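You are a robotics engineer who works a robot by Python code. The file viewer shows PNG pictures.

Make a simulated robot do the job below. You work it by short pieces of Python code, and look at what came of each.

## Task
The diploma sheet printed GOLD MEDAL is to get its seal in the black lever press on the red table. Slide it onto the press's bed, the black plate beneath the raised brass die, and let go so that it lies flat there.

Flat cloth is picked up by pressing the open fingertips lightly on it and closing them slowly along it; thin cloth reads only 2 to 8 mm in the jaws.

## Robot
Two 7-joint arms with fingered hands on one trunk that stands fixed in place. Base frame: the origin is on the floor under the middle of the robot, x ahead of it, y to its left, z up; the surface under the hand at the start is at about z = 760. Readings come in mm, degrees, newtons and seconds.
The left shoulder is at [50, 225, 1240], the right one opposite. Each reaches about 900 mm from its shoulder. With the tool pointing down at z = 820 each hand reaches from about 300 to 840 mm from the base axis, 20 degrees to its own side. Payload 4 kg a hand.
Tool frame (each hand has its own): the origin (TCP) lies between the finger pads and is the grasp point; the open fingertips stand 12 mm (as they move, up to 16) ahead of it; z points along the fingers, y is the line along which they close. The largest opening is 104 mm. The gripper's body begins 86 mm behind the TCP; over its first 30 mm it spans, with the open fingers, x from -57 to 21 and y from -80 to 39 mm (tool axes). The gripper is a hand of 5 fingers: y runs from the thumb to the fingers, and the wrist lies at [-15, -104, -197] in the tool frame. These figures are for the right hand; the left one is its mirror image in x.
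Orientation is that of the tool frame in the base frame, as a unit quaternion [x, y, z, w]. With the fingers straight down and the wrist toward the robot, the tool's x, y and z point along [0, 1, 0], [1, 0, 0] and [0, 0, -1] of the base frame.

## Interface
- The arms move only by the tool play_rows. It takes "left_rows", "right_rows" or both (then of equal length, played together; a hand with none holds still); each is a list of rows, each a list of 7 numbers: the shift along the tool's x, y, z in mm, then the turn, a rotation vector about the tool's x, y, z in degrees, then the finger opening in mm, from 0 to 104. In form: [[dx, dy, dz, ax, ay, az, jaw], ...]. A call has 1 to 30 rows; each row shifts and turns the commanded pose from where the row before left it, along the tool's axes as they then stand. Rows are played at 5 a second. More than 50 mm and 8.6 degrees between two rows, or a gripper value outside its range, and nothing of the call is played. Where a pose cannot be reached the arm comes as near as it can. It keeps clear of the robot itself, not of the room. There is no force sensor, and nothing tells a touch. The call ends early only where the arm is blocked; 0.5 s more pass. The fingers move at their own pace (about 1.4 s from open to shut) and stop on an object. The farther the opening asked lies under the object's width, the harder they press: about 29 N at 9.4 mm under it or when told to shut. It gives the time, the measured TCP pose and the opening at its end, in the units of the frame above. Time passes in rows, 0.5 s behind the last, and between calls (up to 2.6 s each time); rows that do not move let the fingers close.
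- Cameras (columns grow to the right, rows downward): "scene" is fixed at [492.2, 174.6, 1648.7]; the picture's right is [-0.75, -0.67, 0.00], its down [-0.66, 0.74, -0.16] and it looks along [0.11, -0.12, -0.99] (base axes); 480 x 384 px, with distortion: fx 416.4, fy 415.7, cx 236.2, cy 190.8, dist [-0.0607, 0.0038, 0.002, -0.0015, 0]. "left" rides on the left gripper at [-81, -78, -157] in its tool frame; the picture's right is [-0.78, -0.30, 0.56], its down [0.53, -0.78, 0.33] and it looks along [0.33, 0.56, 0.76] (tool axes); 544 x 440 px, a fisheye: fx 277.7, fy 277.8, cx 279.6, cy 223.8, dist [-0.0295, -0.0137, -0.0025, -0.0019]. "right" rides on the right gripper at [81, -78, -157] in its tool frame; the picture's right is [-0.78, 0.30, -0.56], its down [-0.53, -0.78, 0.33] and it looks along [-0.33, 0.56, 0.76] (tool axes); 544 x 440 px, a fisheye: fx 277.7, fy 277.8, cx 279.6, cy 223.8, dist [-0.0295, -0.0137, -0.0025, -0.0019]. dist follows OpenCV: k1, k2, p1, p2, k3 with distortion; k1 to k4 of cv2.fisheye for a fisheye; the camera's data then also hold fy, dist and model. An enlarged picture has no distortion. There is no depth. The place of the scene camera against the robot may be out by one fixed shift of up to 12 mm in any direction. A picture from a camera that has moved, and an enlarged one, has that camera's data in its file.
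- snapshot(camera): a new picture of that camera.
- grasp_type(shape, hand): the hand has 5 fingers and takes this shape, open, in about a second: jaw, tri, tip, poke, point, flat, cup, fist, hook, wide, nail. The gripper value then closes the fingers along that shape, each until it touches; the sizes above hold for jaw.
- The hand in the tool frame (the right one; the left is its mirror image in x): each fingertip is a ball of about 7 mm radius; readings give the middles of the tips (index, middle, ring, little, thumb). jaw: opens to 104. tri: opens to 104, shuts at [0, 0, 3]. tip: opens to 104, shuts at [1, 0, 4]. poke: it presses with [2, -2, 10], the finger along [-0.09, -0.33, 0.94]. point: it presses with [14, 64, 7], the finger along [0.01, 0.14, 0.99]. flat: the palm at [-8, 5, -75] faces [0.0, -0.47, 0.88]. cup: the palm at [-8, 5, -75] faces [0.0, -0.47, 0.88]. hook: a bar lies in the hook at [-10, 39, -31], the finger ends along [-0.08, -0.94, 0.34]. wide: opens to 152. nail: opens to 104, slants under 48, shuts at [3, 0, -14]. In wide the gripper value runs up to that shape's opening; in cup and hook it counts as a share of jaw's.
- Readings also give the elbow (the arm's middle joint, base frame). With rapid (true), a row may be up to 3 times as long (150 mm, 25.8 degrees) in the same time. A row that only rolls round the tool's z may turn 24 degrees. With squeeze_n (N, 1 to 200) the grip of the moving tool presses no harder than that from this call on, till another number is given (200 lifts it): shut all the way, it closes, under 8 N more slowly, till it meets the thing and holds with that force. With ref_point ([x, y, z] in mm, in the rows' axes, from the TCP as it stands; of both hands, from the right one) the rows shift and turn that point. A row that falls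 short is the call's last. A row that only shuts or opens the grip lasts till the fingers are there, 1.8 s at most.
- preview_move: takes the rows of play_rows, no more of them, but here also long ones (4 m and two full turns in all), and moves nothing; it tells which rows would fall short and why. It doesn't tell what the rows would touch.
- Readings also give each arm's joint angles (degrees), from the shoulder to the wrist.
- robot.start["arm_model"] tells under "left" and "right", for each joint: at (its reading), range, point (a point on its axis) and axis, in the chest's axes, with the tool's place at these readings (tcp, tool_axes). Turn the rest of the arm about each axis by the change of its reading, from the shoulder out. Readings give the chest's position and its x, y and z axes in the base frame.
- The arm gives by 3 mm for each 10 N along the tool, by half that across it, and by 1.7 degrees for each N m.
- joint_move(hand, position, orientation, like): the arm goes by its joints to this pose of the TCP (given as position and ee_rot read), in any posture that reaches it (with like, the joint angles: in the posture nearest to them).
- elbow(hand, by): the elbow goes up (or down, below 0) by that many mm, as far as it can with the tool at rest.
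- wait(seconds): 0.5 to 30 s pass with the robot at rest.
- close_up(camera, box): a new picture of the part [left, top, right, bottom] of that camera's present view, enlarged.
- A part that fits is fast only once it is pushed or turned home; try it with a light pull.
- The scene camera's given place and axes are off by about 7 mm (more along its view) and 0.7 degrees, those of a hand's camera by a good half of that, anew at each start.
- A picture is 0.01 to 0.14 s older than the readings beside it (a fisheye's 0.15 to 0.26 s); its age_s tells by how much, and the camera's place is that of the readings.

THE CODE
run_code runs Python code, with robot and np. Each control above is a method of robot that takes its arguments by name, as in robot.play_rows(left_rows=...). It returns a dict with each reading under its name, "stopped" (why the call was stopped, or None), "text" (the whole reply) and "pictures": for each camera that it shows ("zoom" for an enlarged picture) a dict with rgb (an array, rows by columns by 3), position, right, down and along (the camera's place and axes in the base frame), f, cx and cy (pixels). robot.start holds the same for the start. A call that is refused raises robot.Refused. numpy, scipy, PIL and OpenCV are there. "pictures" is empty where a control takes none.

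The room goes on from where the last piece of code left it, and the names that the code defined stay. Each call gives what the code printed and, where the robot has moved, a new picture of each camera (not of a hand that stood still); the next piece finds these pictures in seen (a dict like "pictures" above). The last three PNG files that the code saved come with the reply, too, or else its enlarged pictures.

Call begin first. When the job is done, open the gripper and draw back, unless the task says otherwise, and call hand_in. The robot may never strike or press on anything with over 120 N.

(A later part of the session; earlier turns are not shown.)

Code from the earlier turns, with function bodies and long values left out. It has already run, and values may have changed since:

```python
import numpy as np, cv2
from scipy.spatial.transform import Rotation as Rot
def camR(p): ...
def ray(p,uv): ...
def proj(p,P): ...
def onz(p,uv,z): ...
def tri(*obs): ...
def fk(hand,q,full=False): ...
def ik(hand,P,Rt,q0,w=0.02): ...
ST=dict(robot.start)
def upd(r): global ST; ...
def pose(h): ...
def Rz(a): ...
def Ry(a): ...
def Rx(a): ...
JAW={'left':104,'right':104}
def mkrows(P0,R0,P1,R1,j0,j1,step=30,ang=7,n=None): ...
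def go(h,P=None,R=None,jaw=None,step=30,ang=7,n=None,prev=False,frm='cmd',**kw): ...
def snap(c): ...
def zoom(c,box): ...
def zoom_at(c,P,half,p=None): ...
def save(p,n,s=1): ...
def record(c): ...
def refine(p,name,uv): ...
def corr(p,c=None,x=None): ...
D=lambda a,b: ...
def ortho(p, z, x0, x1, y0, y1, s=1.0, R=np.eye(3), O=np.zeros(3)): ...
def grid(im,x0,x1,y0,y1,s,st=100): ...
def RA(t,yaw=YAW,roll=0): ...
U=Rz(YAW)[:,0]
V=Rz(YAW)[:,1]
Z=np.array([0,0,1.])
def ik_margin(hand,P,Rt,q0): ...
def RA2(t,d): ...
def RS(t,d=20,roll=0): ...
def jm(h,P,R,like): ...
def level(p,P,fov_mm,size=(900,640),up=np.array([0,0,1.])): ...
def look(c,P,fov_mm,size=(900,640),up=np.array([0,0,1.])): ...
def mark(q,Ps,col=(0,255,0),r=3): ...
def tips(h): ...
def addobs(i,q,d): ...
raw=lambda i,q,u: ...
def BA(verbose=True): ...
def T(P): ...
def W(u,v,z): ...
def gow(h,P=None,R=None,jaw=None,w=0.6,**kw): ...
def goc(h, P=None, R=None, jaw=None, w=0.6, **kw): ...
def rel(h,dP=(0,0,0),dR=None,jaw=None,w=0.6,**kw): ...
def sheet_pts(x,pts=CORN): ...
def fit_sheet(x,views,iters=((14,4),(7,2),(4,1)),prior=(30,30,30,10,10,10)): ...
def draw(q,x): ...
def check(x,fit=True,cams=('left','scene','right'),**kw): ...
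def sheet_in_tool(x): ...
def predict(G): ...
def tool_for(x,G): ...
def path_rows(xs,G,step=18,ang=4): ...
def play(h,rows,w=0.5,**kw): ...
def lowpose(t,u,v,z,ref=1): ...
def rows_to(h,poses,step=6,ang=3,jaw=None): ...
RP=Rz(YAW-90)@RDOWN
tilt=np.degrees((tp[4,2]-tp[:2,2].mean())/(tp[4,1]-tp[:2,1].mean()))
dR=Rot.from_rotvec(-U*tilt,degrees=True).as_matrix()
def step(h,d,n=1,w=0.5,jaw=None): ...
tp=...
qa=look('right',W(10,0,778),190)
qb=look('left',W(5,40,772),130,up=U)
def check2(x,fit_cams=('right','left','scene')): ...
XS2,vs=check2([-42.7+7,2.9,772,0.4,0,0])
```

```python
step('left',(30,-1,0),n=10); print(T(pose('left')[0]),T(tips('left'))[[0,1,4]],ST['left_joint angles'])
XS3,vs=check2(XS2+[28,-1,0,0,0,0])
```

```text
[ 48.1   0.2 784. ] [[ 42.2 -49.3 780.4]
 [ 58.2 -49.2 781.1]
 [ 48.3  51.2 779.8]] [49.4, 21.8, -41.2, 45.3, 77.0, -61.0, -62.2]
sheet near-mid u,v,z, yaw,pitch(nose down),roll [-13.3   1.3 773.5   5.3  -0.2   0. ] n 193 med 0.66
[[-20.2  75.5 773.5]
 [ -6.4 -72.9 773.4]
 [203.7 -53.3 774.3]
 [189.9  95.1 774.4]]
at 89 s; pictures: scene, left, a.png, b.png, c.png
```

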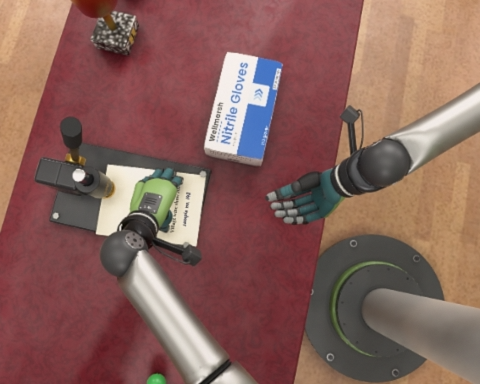

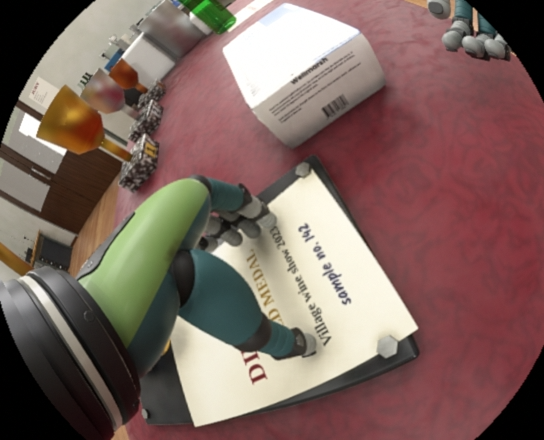

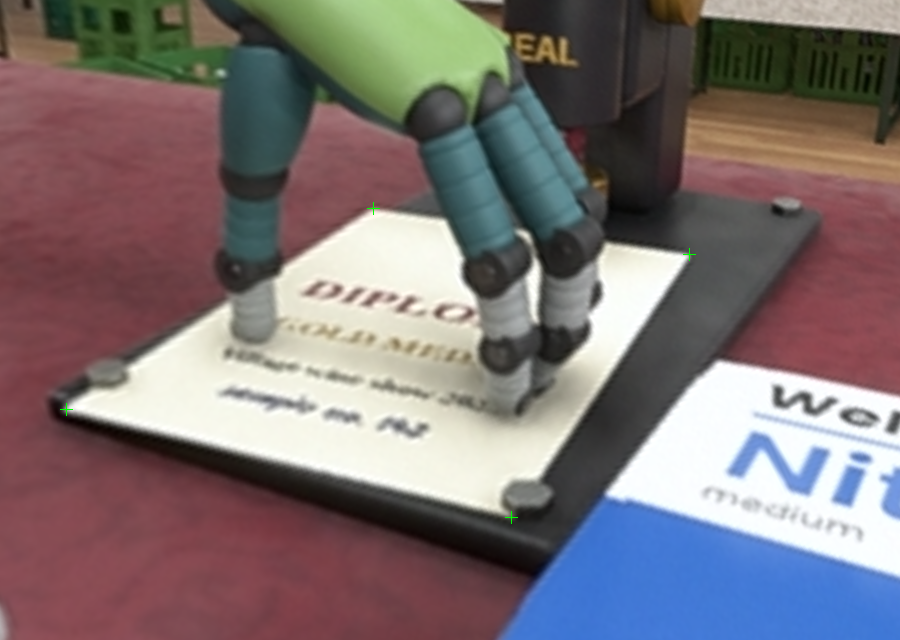

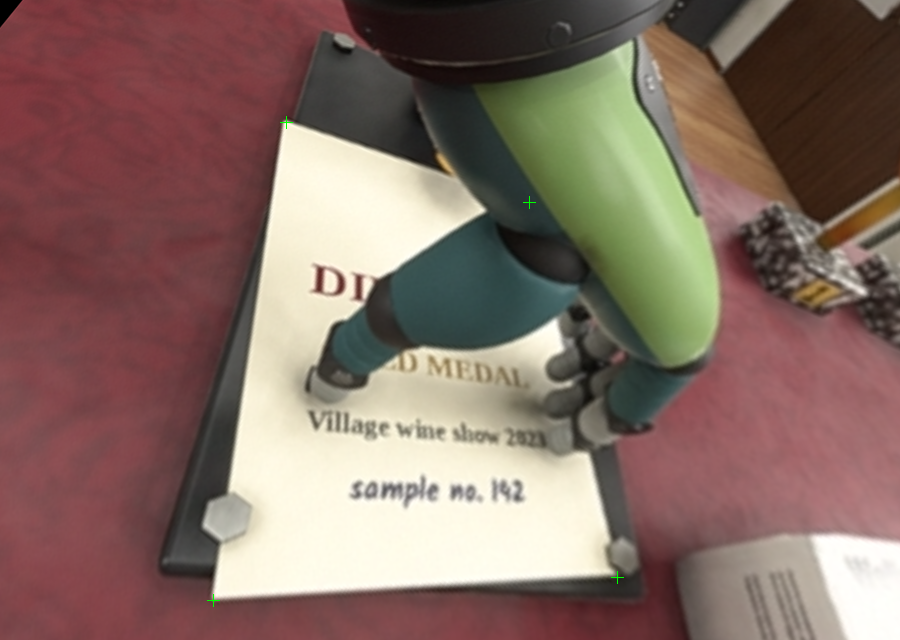

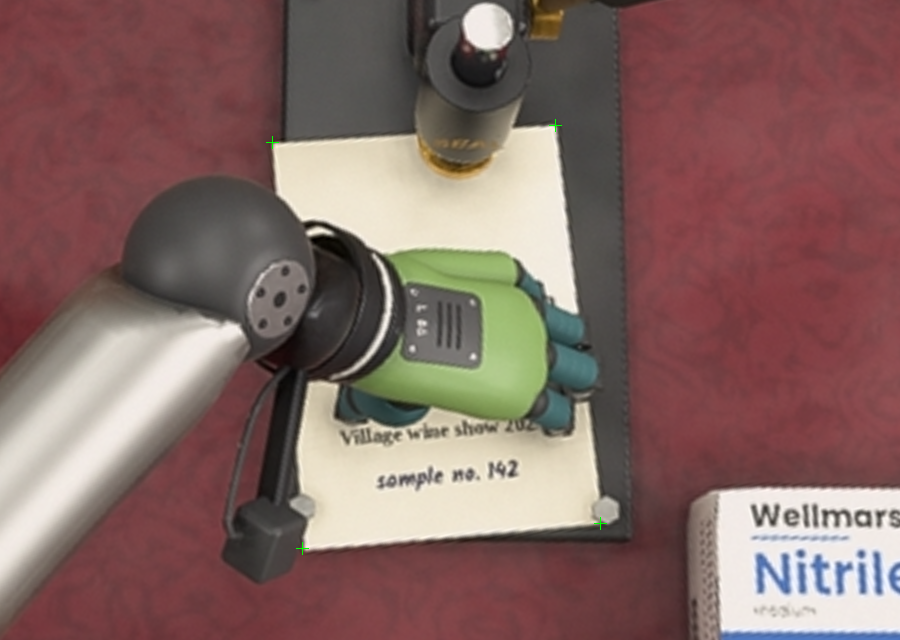

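```python
step('left',(0,0,8),n=2,w=0.3)
print(T(pose('left')[0]),T(tips('left'))[[0,1,4]])
dR=Rot.from_rotvec(Z*5.3,degrees=True).as_matrix()@Rot.from_rotvec(-U*0.6,degrees=True).as_matrix()
rel('left',(16-T(pose('left')[0])[0],3,0),dR=dR,step=8,w=0.6)
tp=T(tips('left')); print(tp[[0,1,4]])
dz=776.8-tp[[0,1,4],2].mean(); print('dz',dz)
step('left',(0,0,dz),n=5,w=0.6); print(T(pose('left')[0]),T(tips('left'))[[0,1,4]],ST['left_fingertips'])
XS4,vs=check2(XS3)
```

```text
Traceback (most recent call last):
  File "code38", line 2, in <module>
    step('left',(0,0,8),n=2,w=0.3)
    ~~~~^^^^^^^^^^^^^^^^^^^^^^^^^^
  File "code35", line 6, in step
    if w: upd(robot.wait(seconds=w))
              ~~~~~~~~~~^^^^^^^^^^^
Refused: 0.3 is not a number from 0.5 to 30
at 90 s; pictures: scene, left
```

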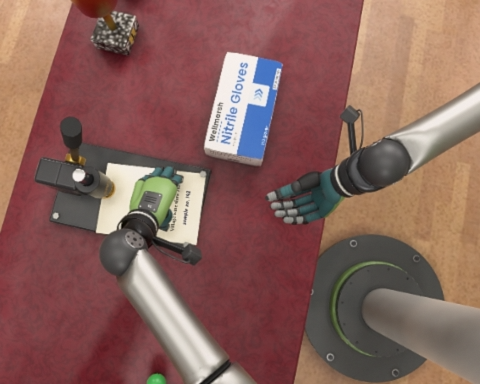

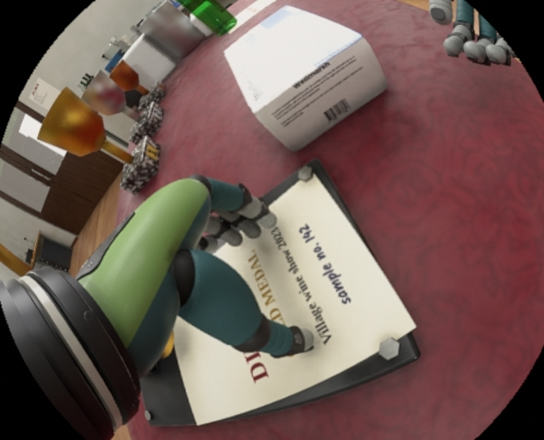

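```python
upd(robot.wait(seconds=0.5))
print(T(pose('left')[0]),T(tips('left'))[[0,1,4]])
dR=Rot.from_rotvec(Z*5.3,degrees=True).as_matrix()@Rot.from_rotvec(-U*0.6,degrees=True).as_matrix()
rel('left',(20-T(pose('left')[0])[0],3,2),dR=dR,step=8,w=0.6)
tp=T(tips('left')); print(tp[[0,1,4]])
dz=776.8-tp[[0,1,4],2].mean(); print('dz',dz)
step('left',(0,0,dz),n=5,w=0.6); print(T(pose('left')[0]),T(tips('left'))[[0,1,4]],ST['left_fingertips'])
XS4,vs=check2(XS3+[3,0,0,0,0,0])
```

```text
[ 47.9  -1.8 788.9] [[ 42.  -51.3 785.6]
 [ 58.  -51.2 786.2]
 [ 47.8  47.9 784.1]]
left at [644.3 184.7 791.9] err [-2.   0.6  1. ] rot err [ 0.5 -0.1  0.1] open 83.8 q [43.5, 27.8, -43.4, 62.1, 72.9, -56.8, -46.3]
  rest [ 18.8   2.4 792.3] err [-1.7  0.5  1.4] [ 0.5 -0.1  0.1] open 83.8
[[ 17.5 -47.4 789.2]
 [ 33.4 -45.8 789.9]
 [ 14.   51.9 787.3]]
dz -11.987856335484821
[ 19.1   0.1 784.1] [[ 17.8 -49.7 780.6]
 [ 33.8 -48.1 781.3]
 [ 14.4  49.7 780.2]] [[-5.9, 49.4, 4.6], [10.1, 49.3, 3.9], [27.5, 50.4, 0.0], [42.7, 48.8, -15.1], [0.0, -49.9, 2.8]]
sheet near-mid u,v,z, yaw,pitch(nose down),roll [-12.7  -2.5 773.5   5.5  -0.2   0.1] n 190 med 0.33
[[-19.9  71.6 773.6]
 [ -5.5 -76.7 773.5]
 [204.5 -56.4 774.3]
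 [190.1  91.9 774.5]]
at 94 s; pictures: scene, left, a.png, b.png, c.png
```

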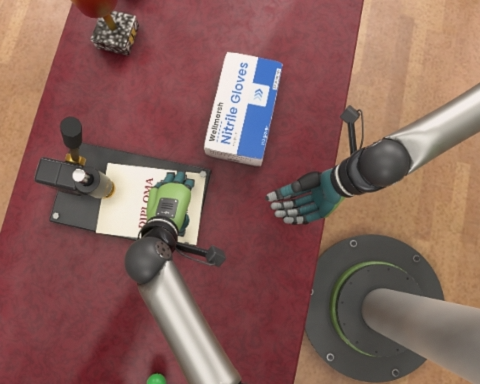

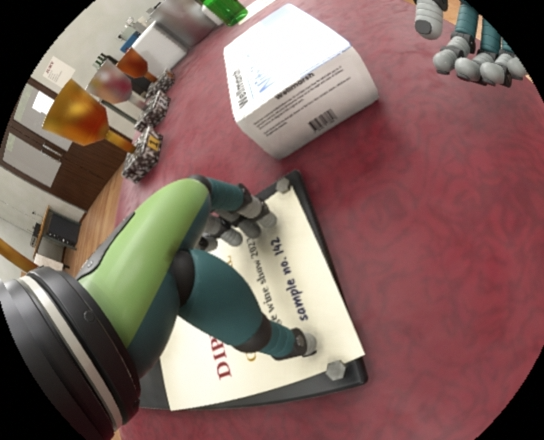

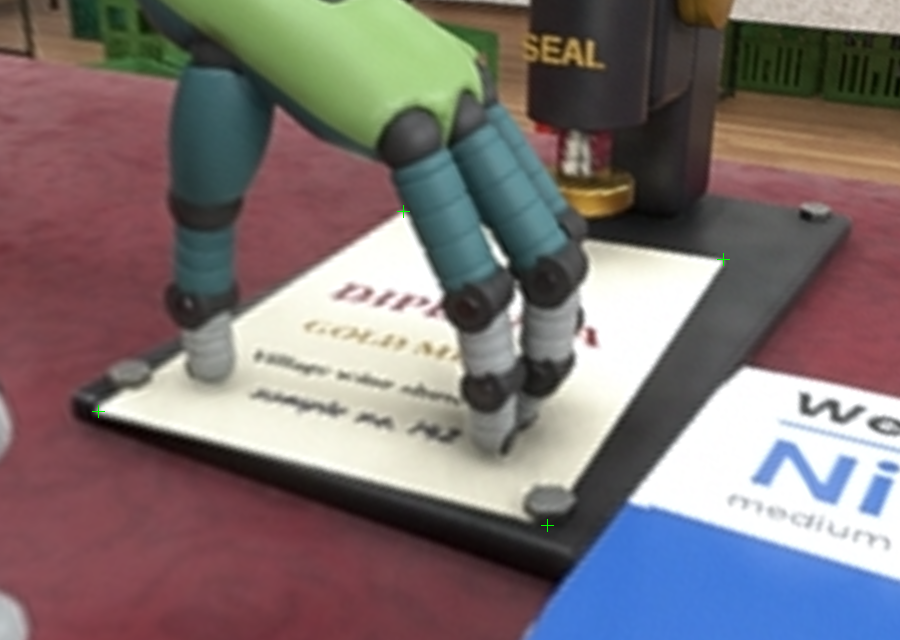

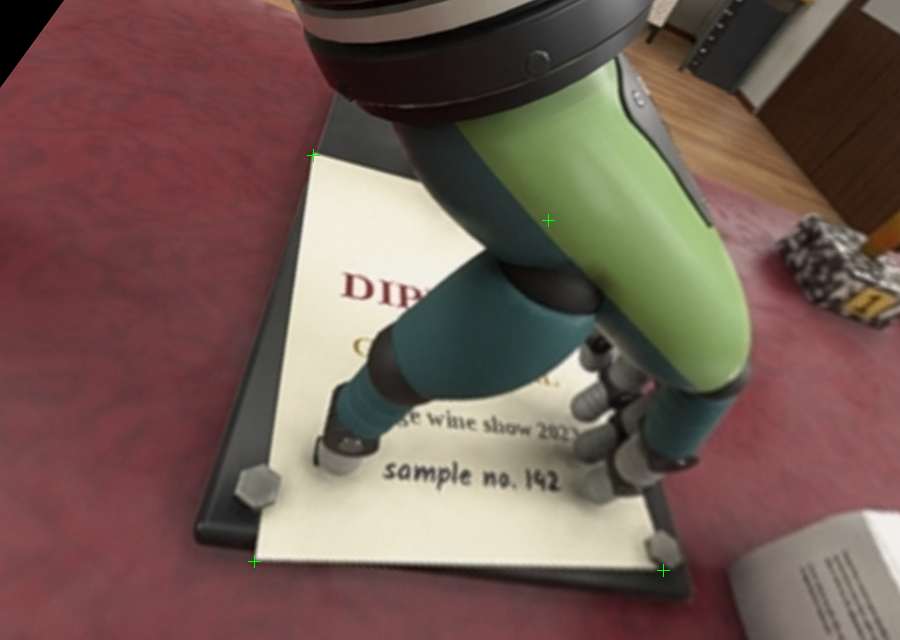

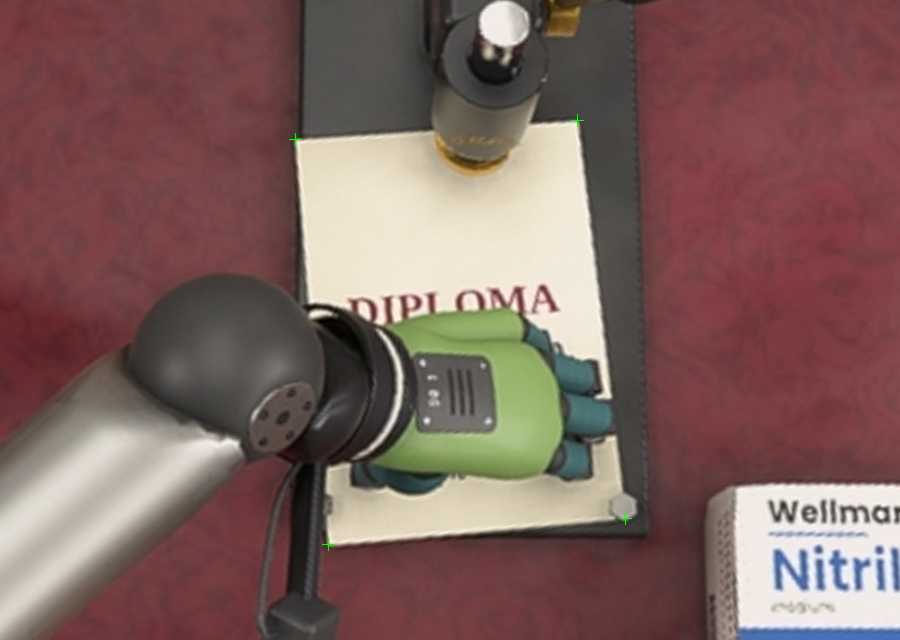

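```python
def slide(d,yaw,n):
    P,R=pose('left'); rows=mkrows(P,R,P+U*d[0]+V*d[1]+Z*d[2],Rz(yaw)@R,JAW['left'],JAW['left'],n=n)
    return play('left',rows,w=0.6)
slide((22,0,0),-4,10); print(T(tips('left'))[[0,1,4]])
XS5,vs=check2(XS4+[16,2,0,-3.5,0,0])
```

```text
left [ 39.1   3.  785.2] open 84.3 q [47.8, 23.7, -42.7, 50.0, 76.8, -59.4, -57.9]
[[ 34.6 -46.6 781.6]
 [ 50.5 -46.  782.2]
 [ 37.8  52.6 781.2]]
sheet near-mid u,v,z, yaw,pitch(nose down),roll [  1.   -3.7 773.7   6.   -0.3   0.1] n 202 med 0.35
[[ -6.7  70.4 773.8]
 [  8.8 -77.8 773.6]
 [218.7 -55.8 774.5]
 [203.1  92.4 774.7]]
at 97 s; pictures: scene, left, a.png, b.png, c.png
```

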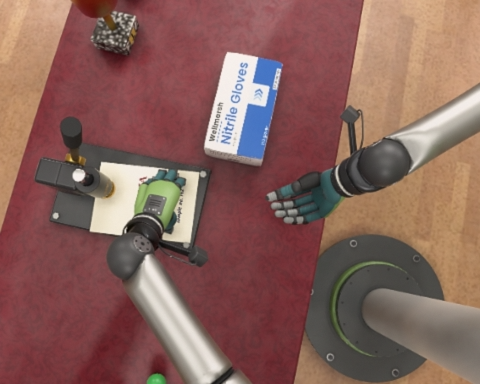

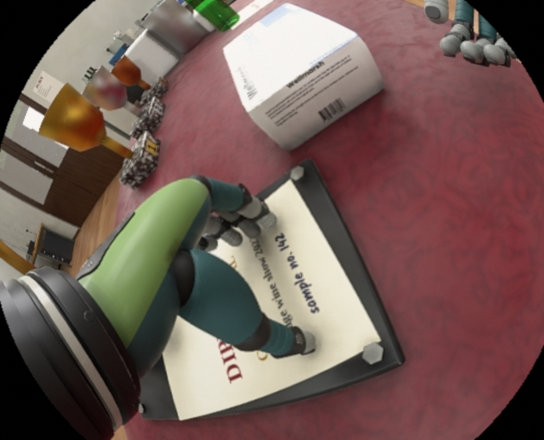

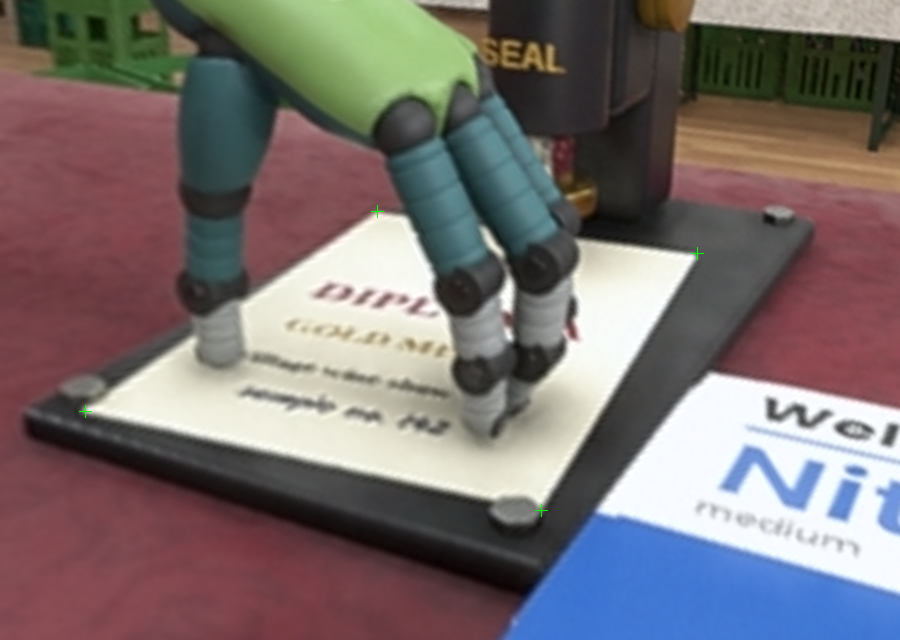

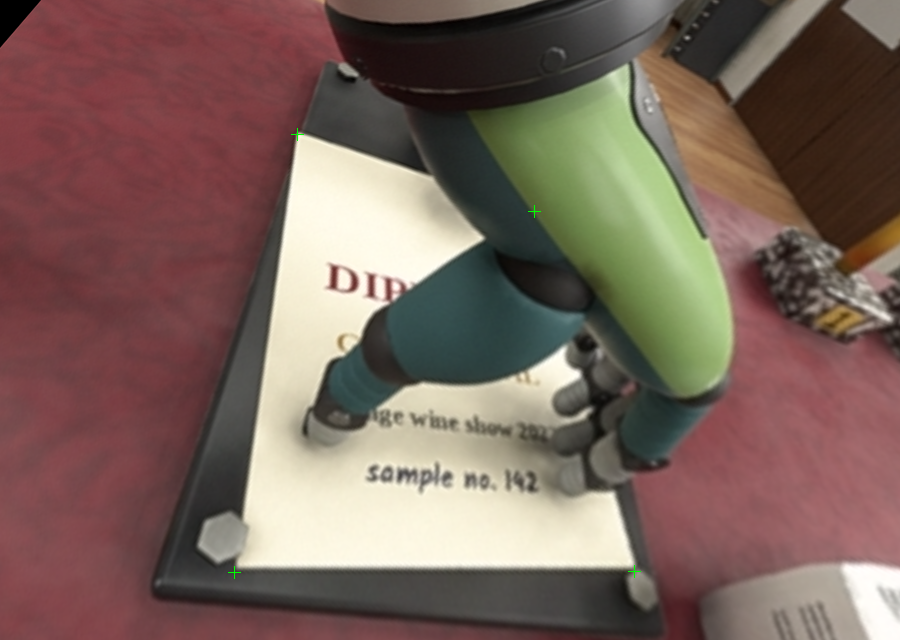

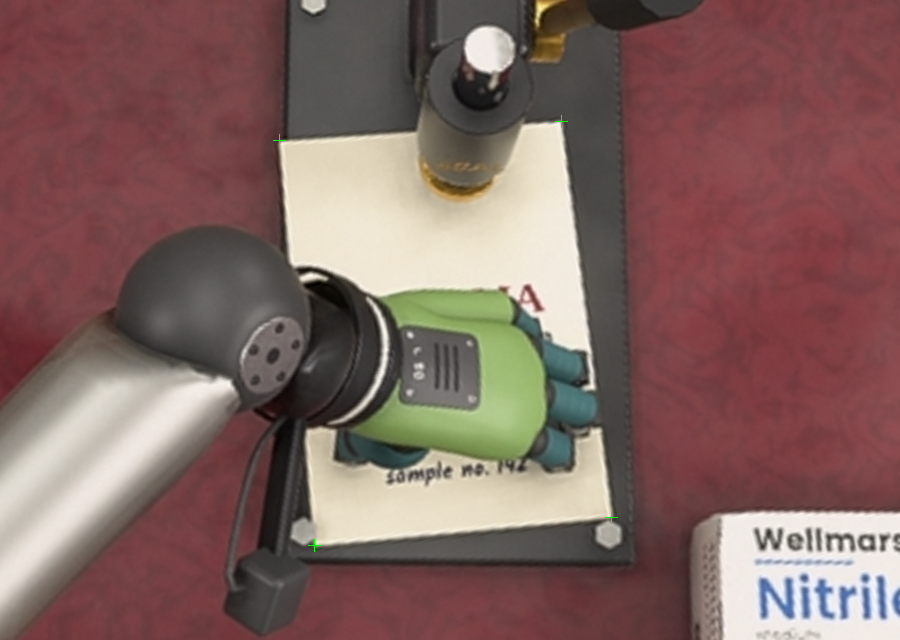

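```python
P,R=pose('left'); dR=Rot.from_rotvec(-U*1.3,degrees=True).as_matrix()
play('left',mkrows(P,R,P-Z*1.2,dR@R,JAW['left'],JAW['left'],n=3),w=0.6); print(T(tips('left'))[[0,1,4]],ST['left_fingertips'])
slide((10,0,0),-3,6); print(T(tips('left'))[[0,1,4]],ST['left_fingertips'])
XS6,vs=check2(XS5+[8,1,0,-2,0,0])
```

```text
left [ 39.8   1.4 783.3] open 85.5 q [47.4, 23.8, -42.0, 50.0, 77.6, -59.1, -59.0]
[[ 35.2 -48.3 780.5]
 [ 51.2 -47.8 781.2]
 [ 39.   51.6 778.7]] [[-5.9, 49.4, 4.6], [10.1, 49.3, 3.9], [27.5, 50.4, 0.0], [42.7, 48.8, -15.1], [0.4, -50.3, 2.7]]
left [ 51.6  -0.8 784.5] open 85.8 q [50.5, 21.3, -41.5, 42.5, 79.6, -61.4, -66.1]
[[ 44.5 -50.2 781.7]
 [ 60.5 -50.5 782.4]
 [ 54.3  48.3 778.8]] [[-5.9, 49.4, 4.6], [10.1, 49.3, 3.9], [27.5, 50.4, 0.0], [42.7, 48.8, -15.1], [1.5, -49.3, 3.9]]
sheet near-mid u,v,z, yaw,pitch(nose down),roll [ 10.3  -4.8 774.    6.3  -0.3   0.1] n 202 med 0.54
[[  2.1  69.3 774.1]
 [ 18.5 -78.8 773.8]
 [228.2 -55.7 774.8]
 [211.9  92.4 775. ]]
at 101 s; pictures: scene, left, a.png, b.png, c.png
```

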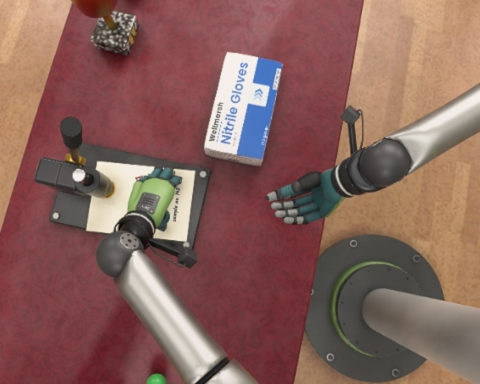

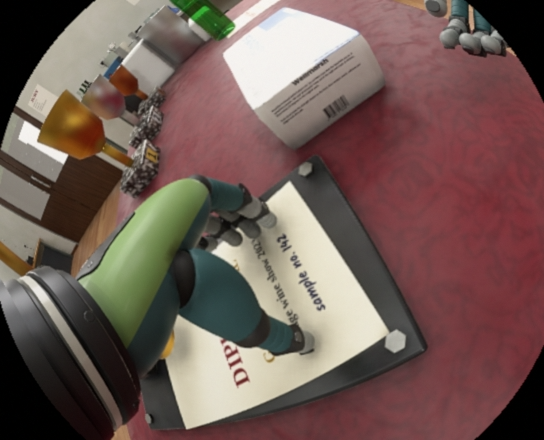

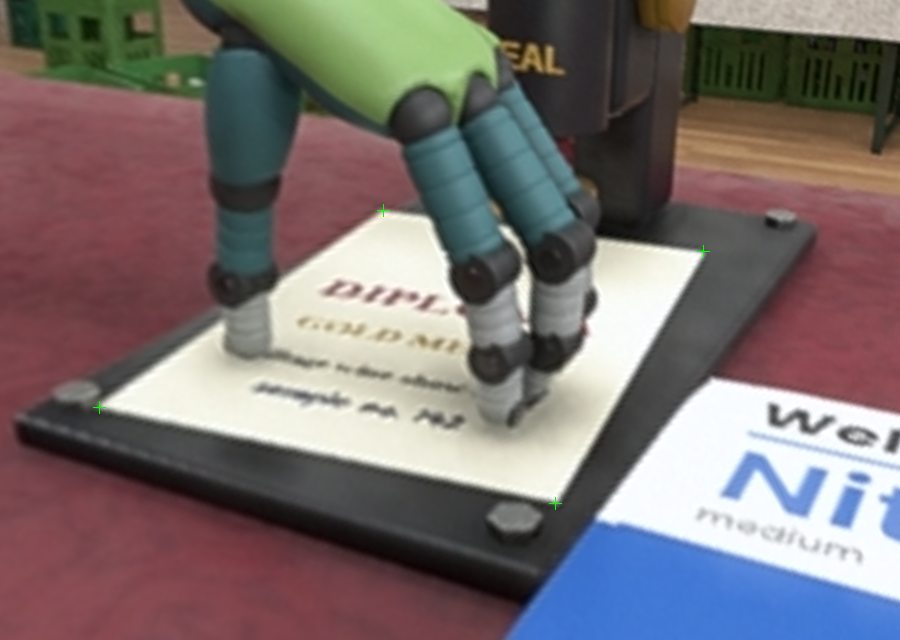

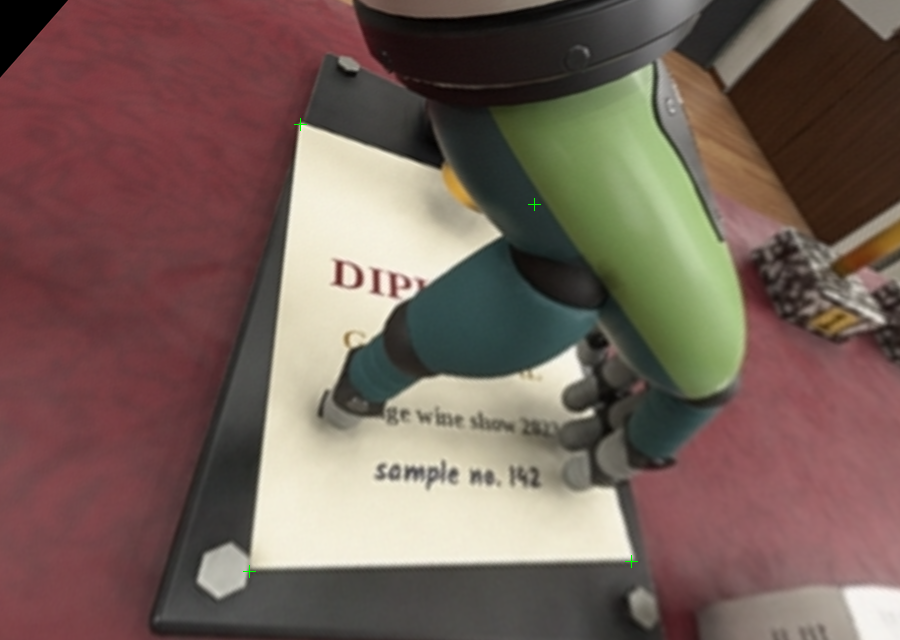

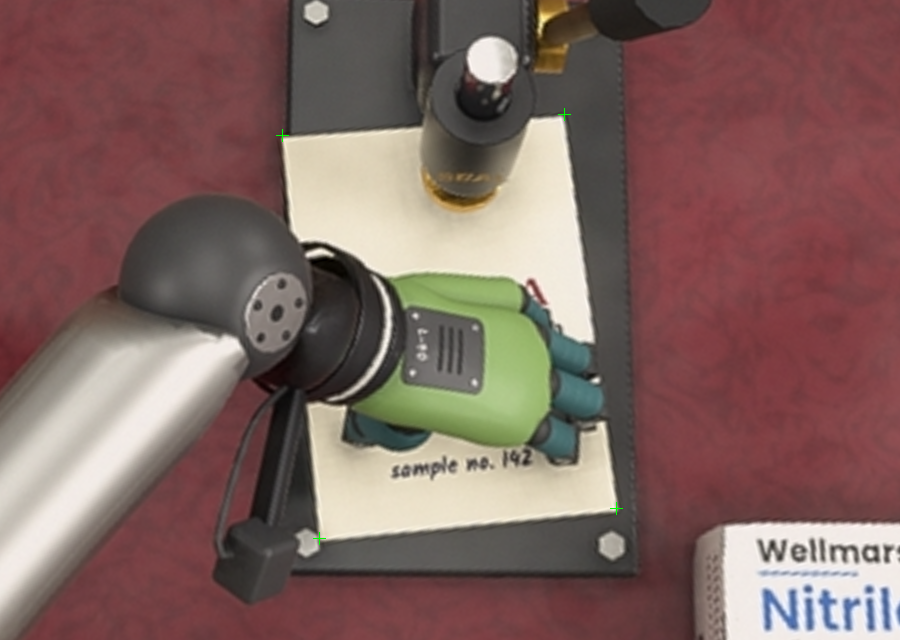

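```python
tp=tips('left')
save(mark(look('right',tp[4],70),tips('left')),'a')
save(mark(look('right',tp[0],70),tips('left')),'b')
save(mark(look('left',tp[4],70),tips('left')),'c')
```

```text
at 101 s; pictures: a.png, b.png, c.png
```

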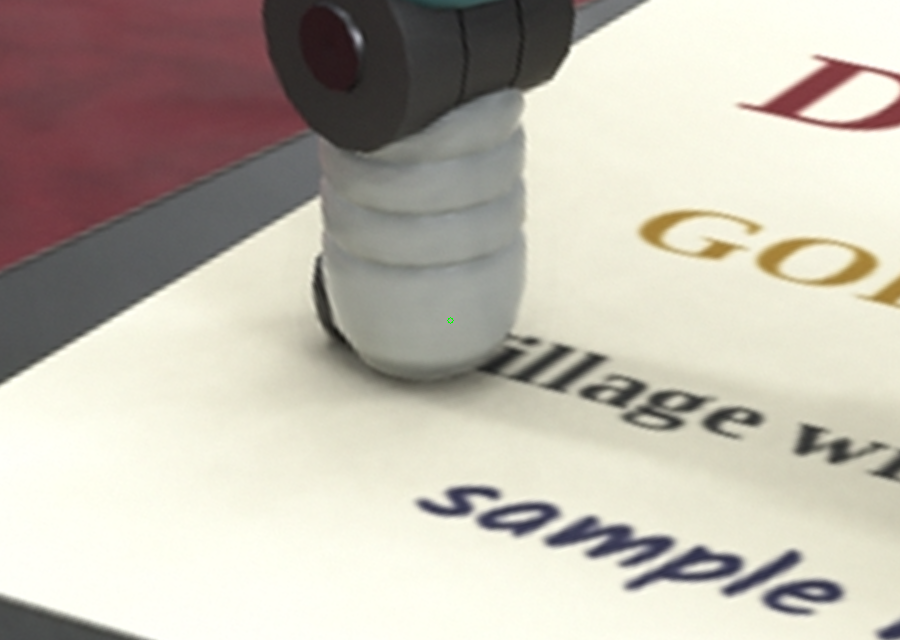

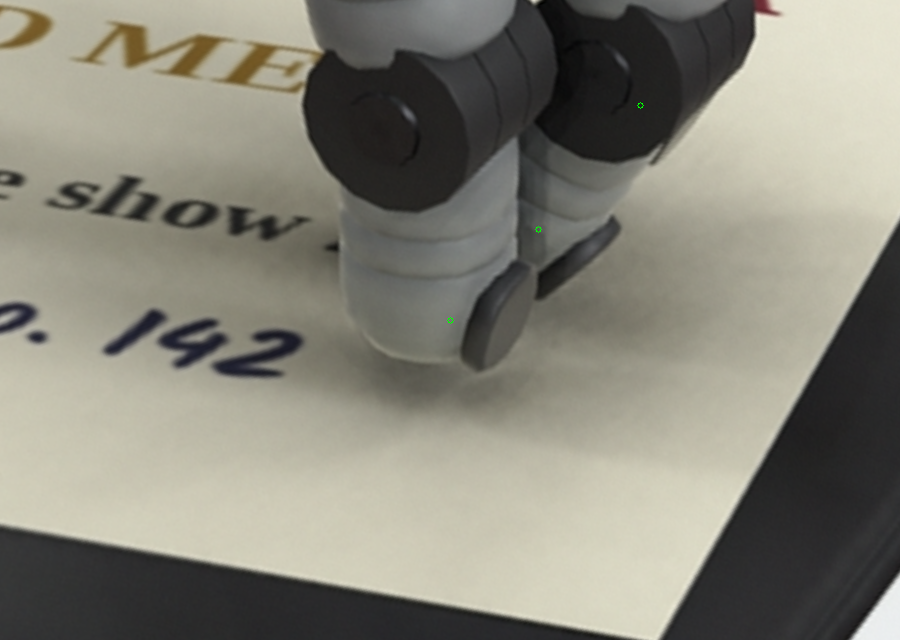

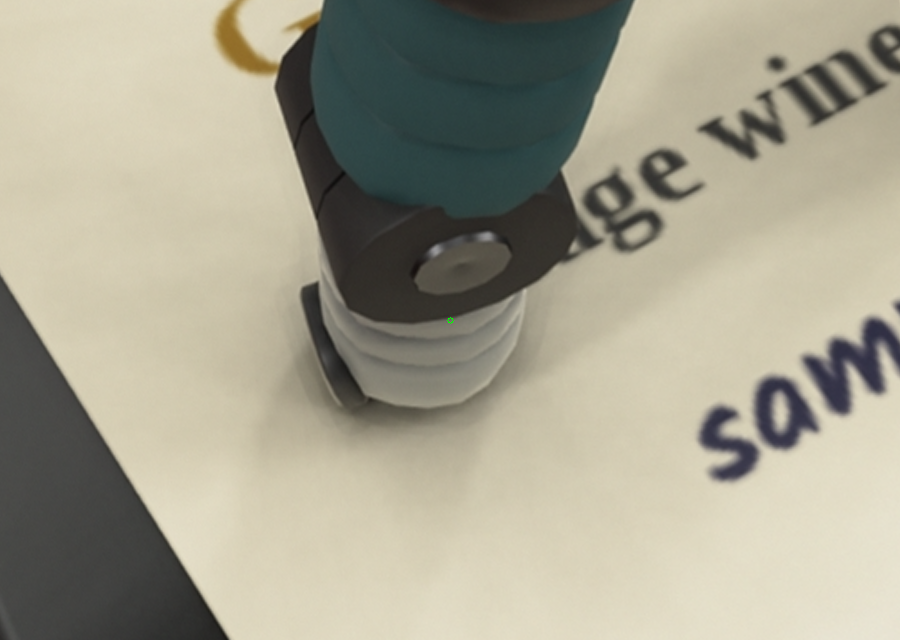

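```python
step('left',(-2,0,10),n=3,w=0.5)
R2=Rz(8)@Rot.from_rotvec(-U*1.9,degrees=True).as_matrix()@RP
P,R=pose('left'); play('left',mkrows(P,R,W(42,0,793),R2,84,84,n=4),w=0.6)
tp=T(tips('left')); print(tp[[0,1,4]])
dz=775.3-tp[[0,1,4],2].mean(); print('dz',dz)
step('left',(0,0,dz),n=7,w=0.6); print(T(pose('left')[0]),T(tips('left'))[[0,1,4]],ST['left_fingertips'])
XS7,vs=check2(XS6)
tp=tips('left')
save(mark(look('right',tp[4],70),tips('left')),'a')
save(mark(look('right',tp[0],70),tips('left')),'b')
```

```text
left [ 42.7  -1.1 790.6] open 83.0 q [45.7, 25.4, -42.0, 55.6, 73.2, -56.0, -48.7]
[[ 43.7 -51.  788.1]
 [ 59.5 -48.6 788.8]
 [ 35.9  47.8 785.2]]
dz -12.078646389585288
[ 42.    2.4 784. ] [[ 42.8 -47.5 781. ]
 [ 58.7 -45.2 781.8]
 [ 35.2  51.3 779.1]] [[-5.9, 49.4, 4.6], [10.1, 49.3, 3.9], [27.5, 50.4, 0.0], [42.7, 48.8, -15.1], [-0.1, -49.5, 3.3]]
sheet near-mid u,v,z, yaw,pitch(nose down),roll [  9.7  -5.4 774.3   6.4  -0.2   0.1] n 199 med 0.44
[[  1.4  68.6 774.4]
 [ 18.  -79.4 774.1]
 [227.7 -55.9 775. ]
 [211.1  92.2 775.3]]
at 107 s; pictures: scene, left, c.png, a.png, b.png
```

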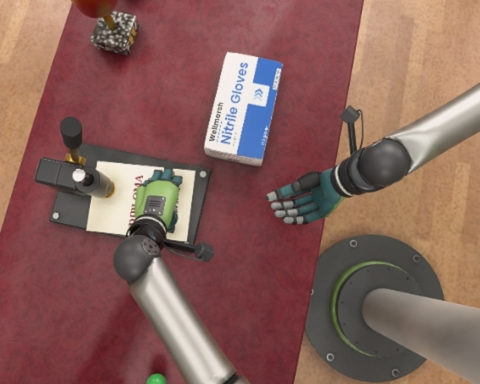

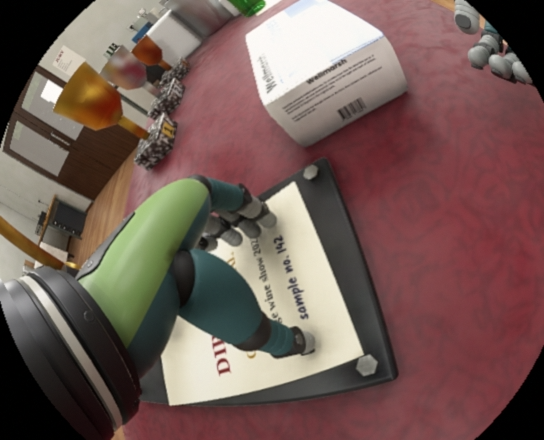

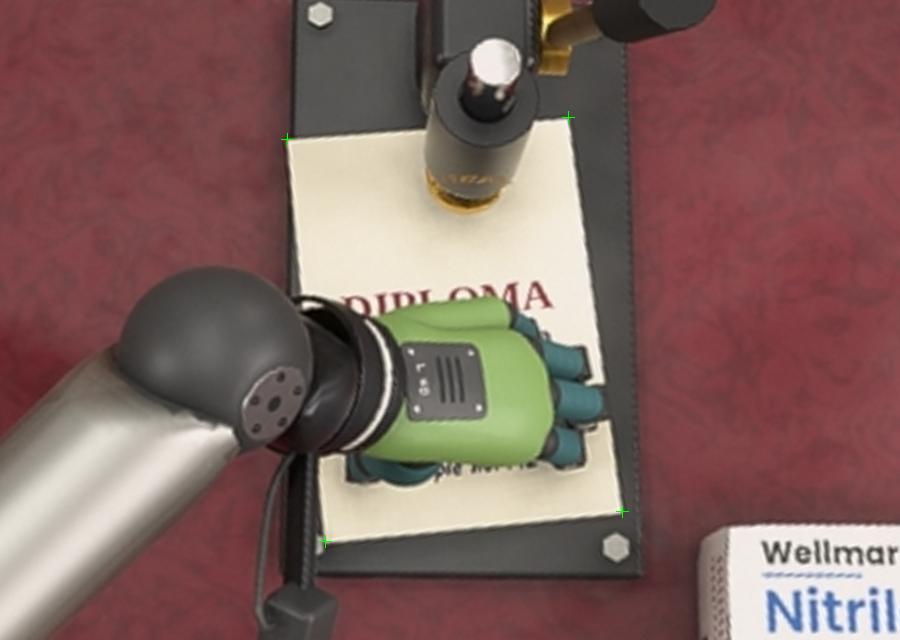

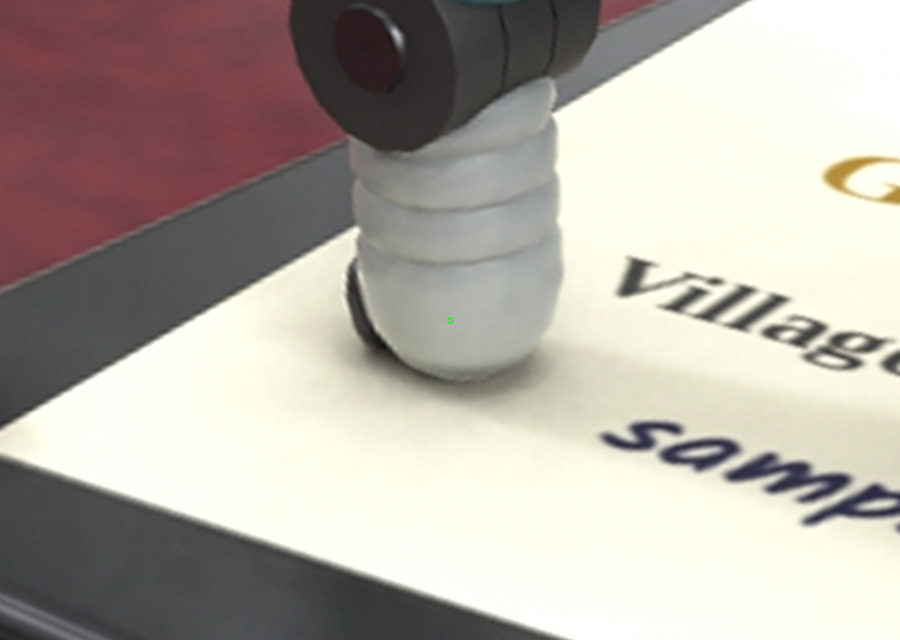

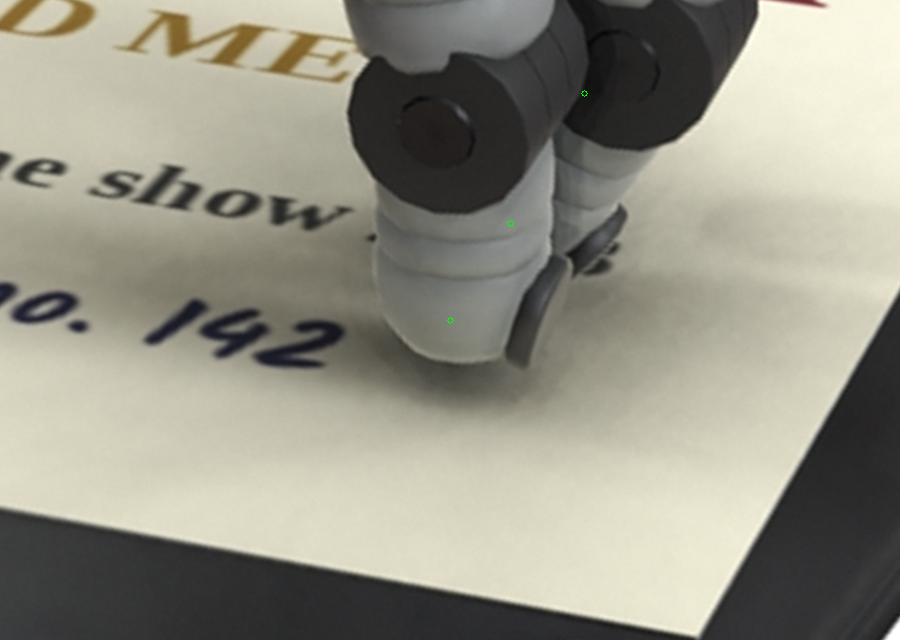

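```python
def turn_about(h,pt,dR,d=np.zeros(3),n=4,w=0.6):
    P,R=pose(h); return play(h,mkrows(P,R,pt+dR@(P-pt)+d,dR@R,JAW[h],JAW[h],n=n),w=w)
turn_about('left',tips('left')[4],Rot.from_rotvec(U*2.2,degrees=True).as_matrix(),d=Z*0.3)
tp=tips('left'); print(T(tp)[[0,1,4]],ST['left_fingertips'])
save(mark(look('right',tp[4],70),tips('left')),'a')
save(mark(look('right',tp[0],70),tips('left')),'b')
```

```text
left [ 42.3  -1.3 784.1] open 85.1 q [46.3, 24.5, -42.9, 54.0, 71.6, -55.9, -48.0]
[[ 43.5 -51.1 780. ]
 [ 60.2 -47.6 780.4]
 [ 35.3  47.9 780.6]] [[-5.9, 49.4, 4.6], [11.2, 48.3, 4.4], [27.5, 50.4, 0.0], [42.7, 48.8, -15.1], [0.0, -49.7, 2.9]]
at 109 s; pictures: scene, a.png, b.png
```

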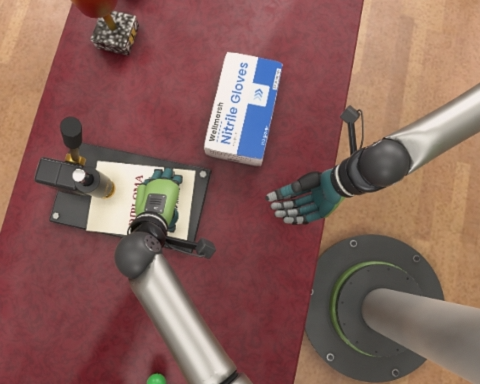

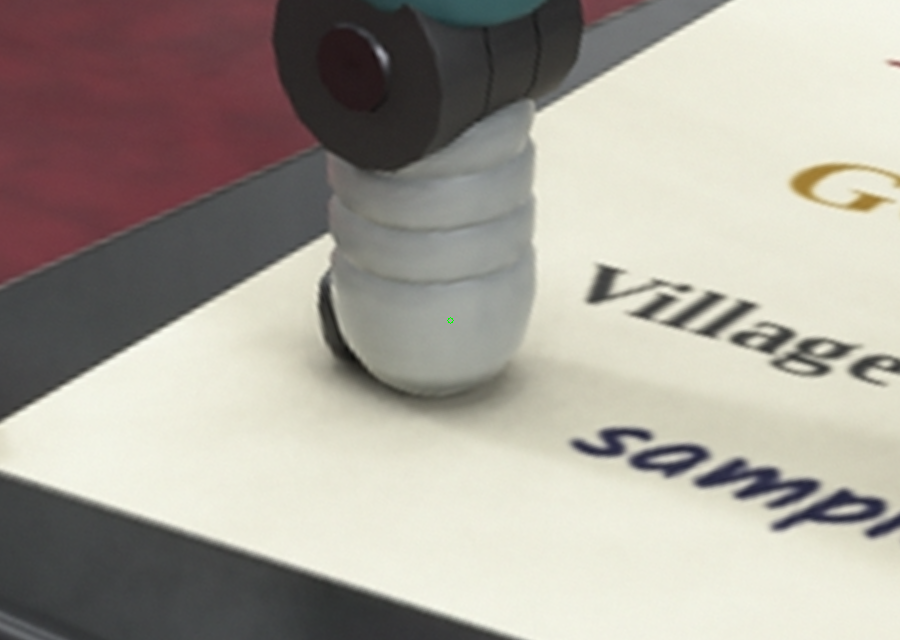

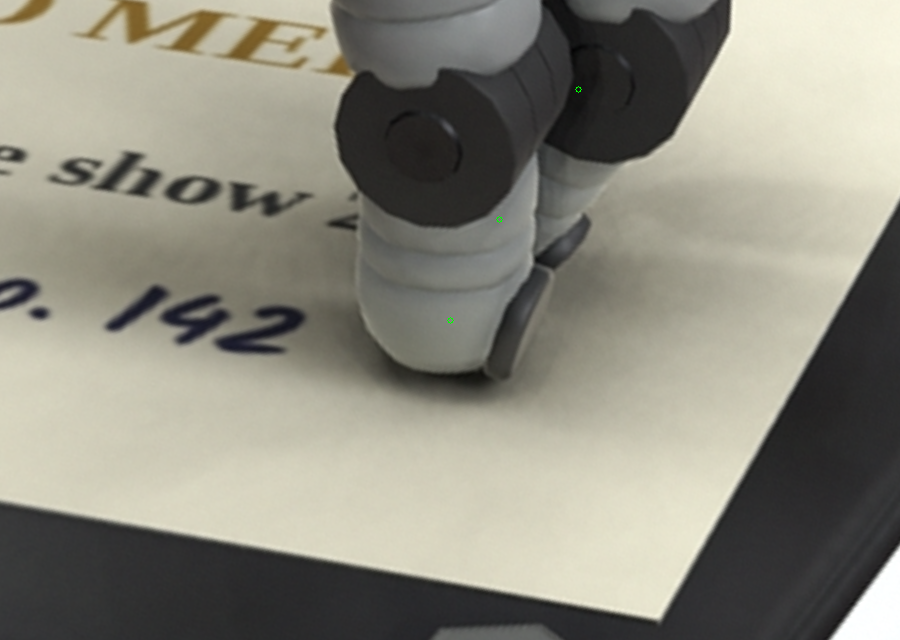

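```python
turn_about('left',W(50,-85,772),Rz(-7),n=10)
print(T(tips('left'))[[0,1,4]],ST['left_fingertips'])
XS8,vs=check2(XS7+[6,2,0,-3,0,0])
```

```text
left [ 52.4  -0.5 783.6] open 83.0 q [50.2, 21.3, -41.9, 44.1, 76.6, -60.2, -61.7]
[[ 47.3 -50.1 779.4]
 [ 64.1 -49.9 780. ]
 [ 51.6  49.1 780.2]] [[-5.9, 49.4, 4.6], [10.9, 49.5, 4.1], [27.5, 50.4, 0.0], [42.7, 48.8, -15.1], [0.0, -49.7, 2.9]]
sheet near-mid u,v,z, yaw,pitch(nose down),roll [ 10.5  -6.  774.2   6.2  -0.2   0.1] n 201 med 0.4
[[  2.5  68.  774.4]
 [ 18.6 -80.1 774.1]
 [228.3 -57.4 774.8]
 [212.3  90.7 775.2]]
at 112 s; pictures: scene, left, a.png, b.png, c.png
```

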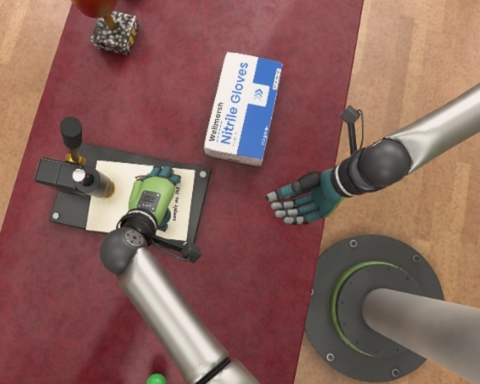

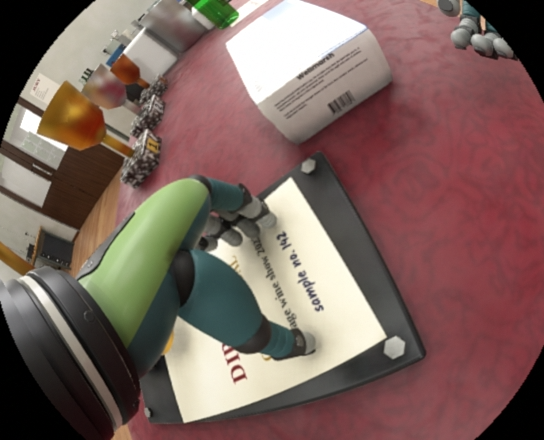

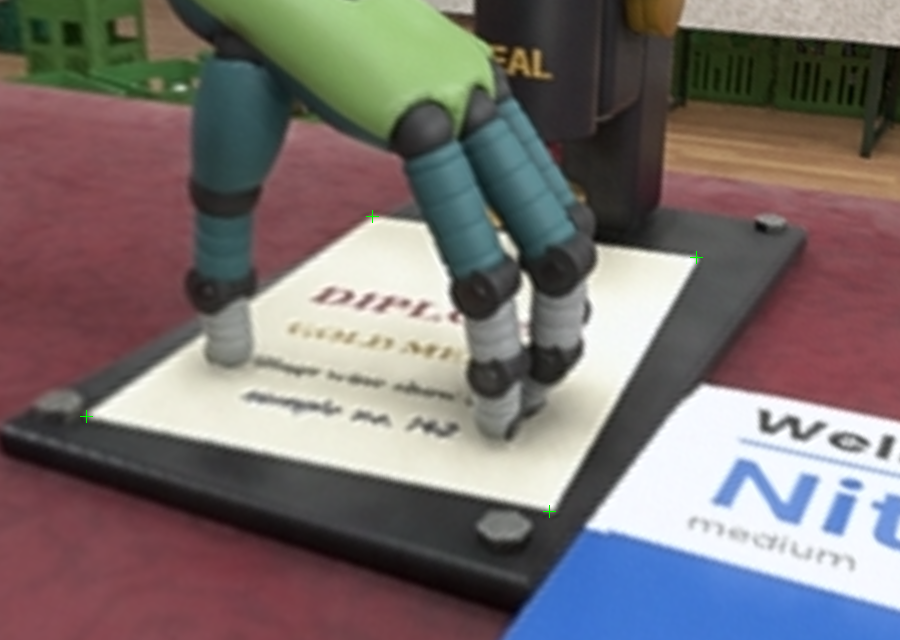

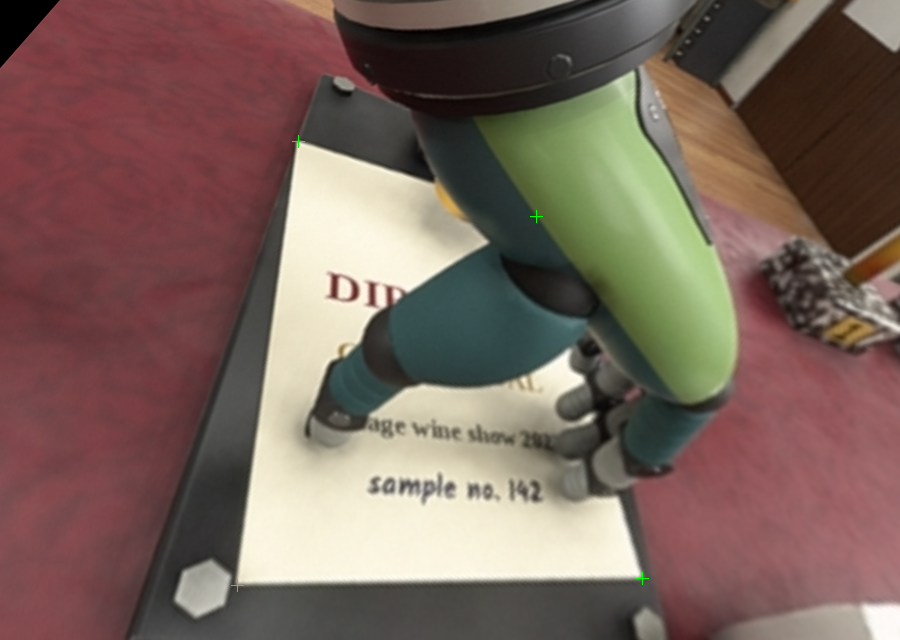

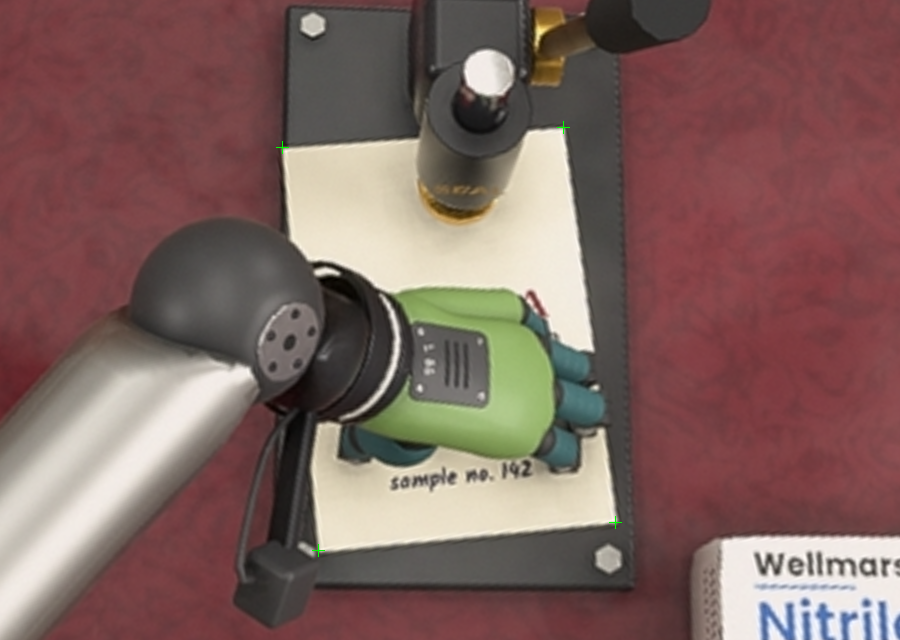

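```python
step('left',(0,0,10),n=3,w=0.5)
FL_=np.array(ST['left_fingertips'])
R3=Rz(3)@Rot.from_rotvec(-U*5.5,degrees=True).as_matrix()@RP
def tip_pose(i,u,v,z,R): return W(u,v,z)-R@np.array(ST['left_fingertips'][i])
P,R=pose('left'); play('left',mkrows(P,R,tip_pose(4,-4.5,53,788,R3),R3,84,84,n=8),w=0.6)
tp=T(tips('left')); print(tp[[0,1,4]])
step('left',(-4.5-tp[4,0],53-tp[4,1],778-tp[4,2]),n=6,w=0.6); print(T(tips('left'))[[0,1,4]])
XS9,vs=check2(XS8)
tp=tips('left')
save(mark(look('right',tp[4],90),tips('left')),'a')
save(mark(look('left',tp[4],90,up=U),tips('left')),'b')
```

```text
left [ -3.4   3.2 796.3] open 83.0 q [39.5, 29.9, -41.3, 67.8, 76.1, -55.7, -49.2]
[[ -6.9 -46.6 796.7]
 [  9.6 -45.3 797.2]
 [ -5.7  52.3 788.4]]
[[ -5.8 -44.2 787.8]
 [ 10.6 -42.9 788.2]
 [ -4.5  54.8 779.7]]
sheet near-mid u,v,z, yaw,pitch(nose down),roll [ 12.2  -5.  773.8   6.2  -0.2   0.4] n 161 med 0.41
[[  4.1  69.  774.4]
 [ 20.3 -79.1 773.2]
 [230.  -56.2 773.9]
 [213.9  91.9 775.1]]
at 118 s; pictures: scene, left, c.png, a.png, b.png
```

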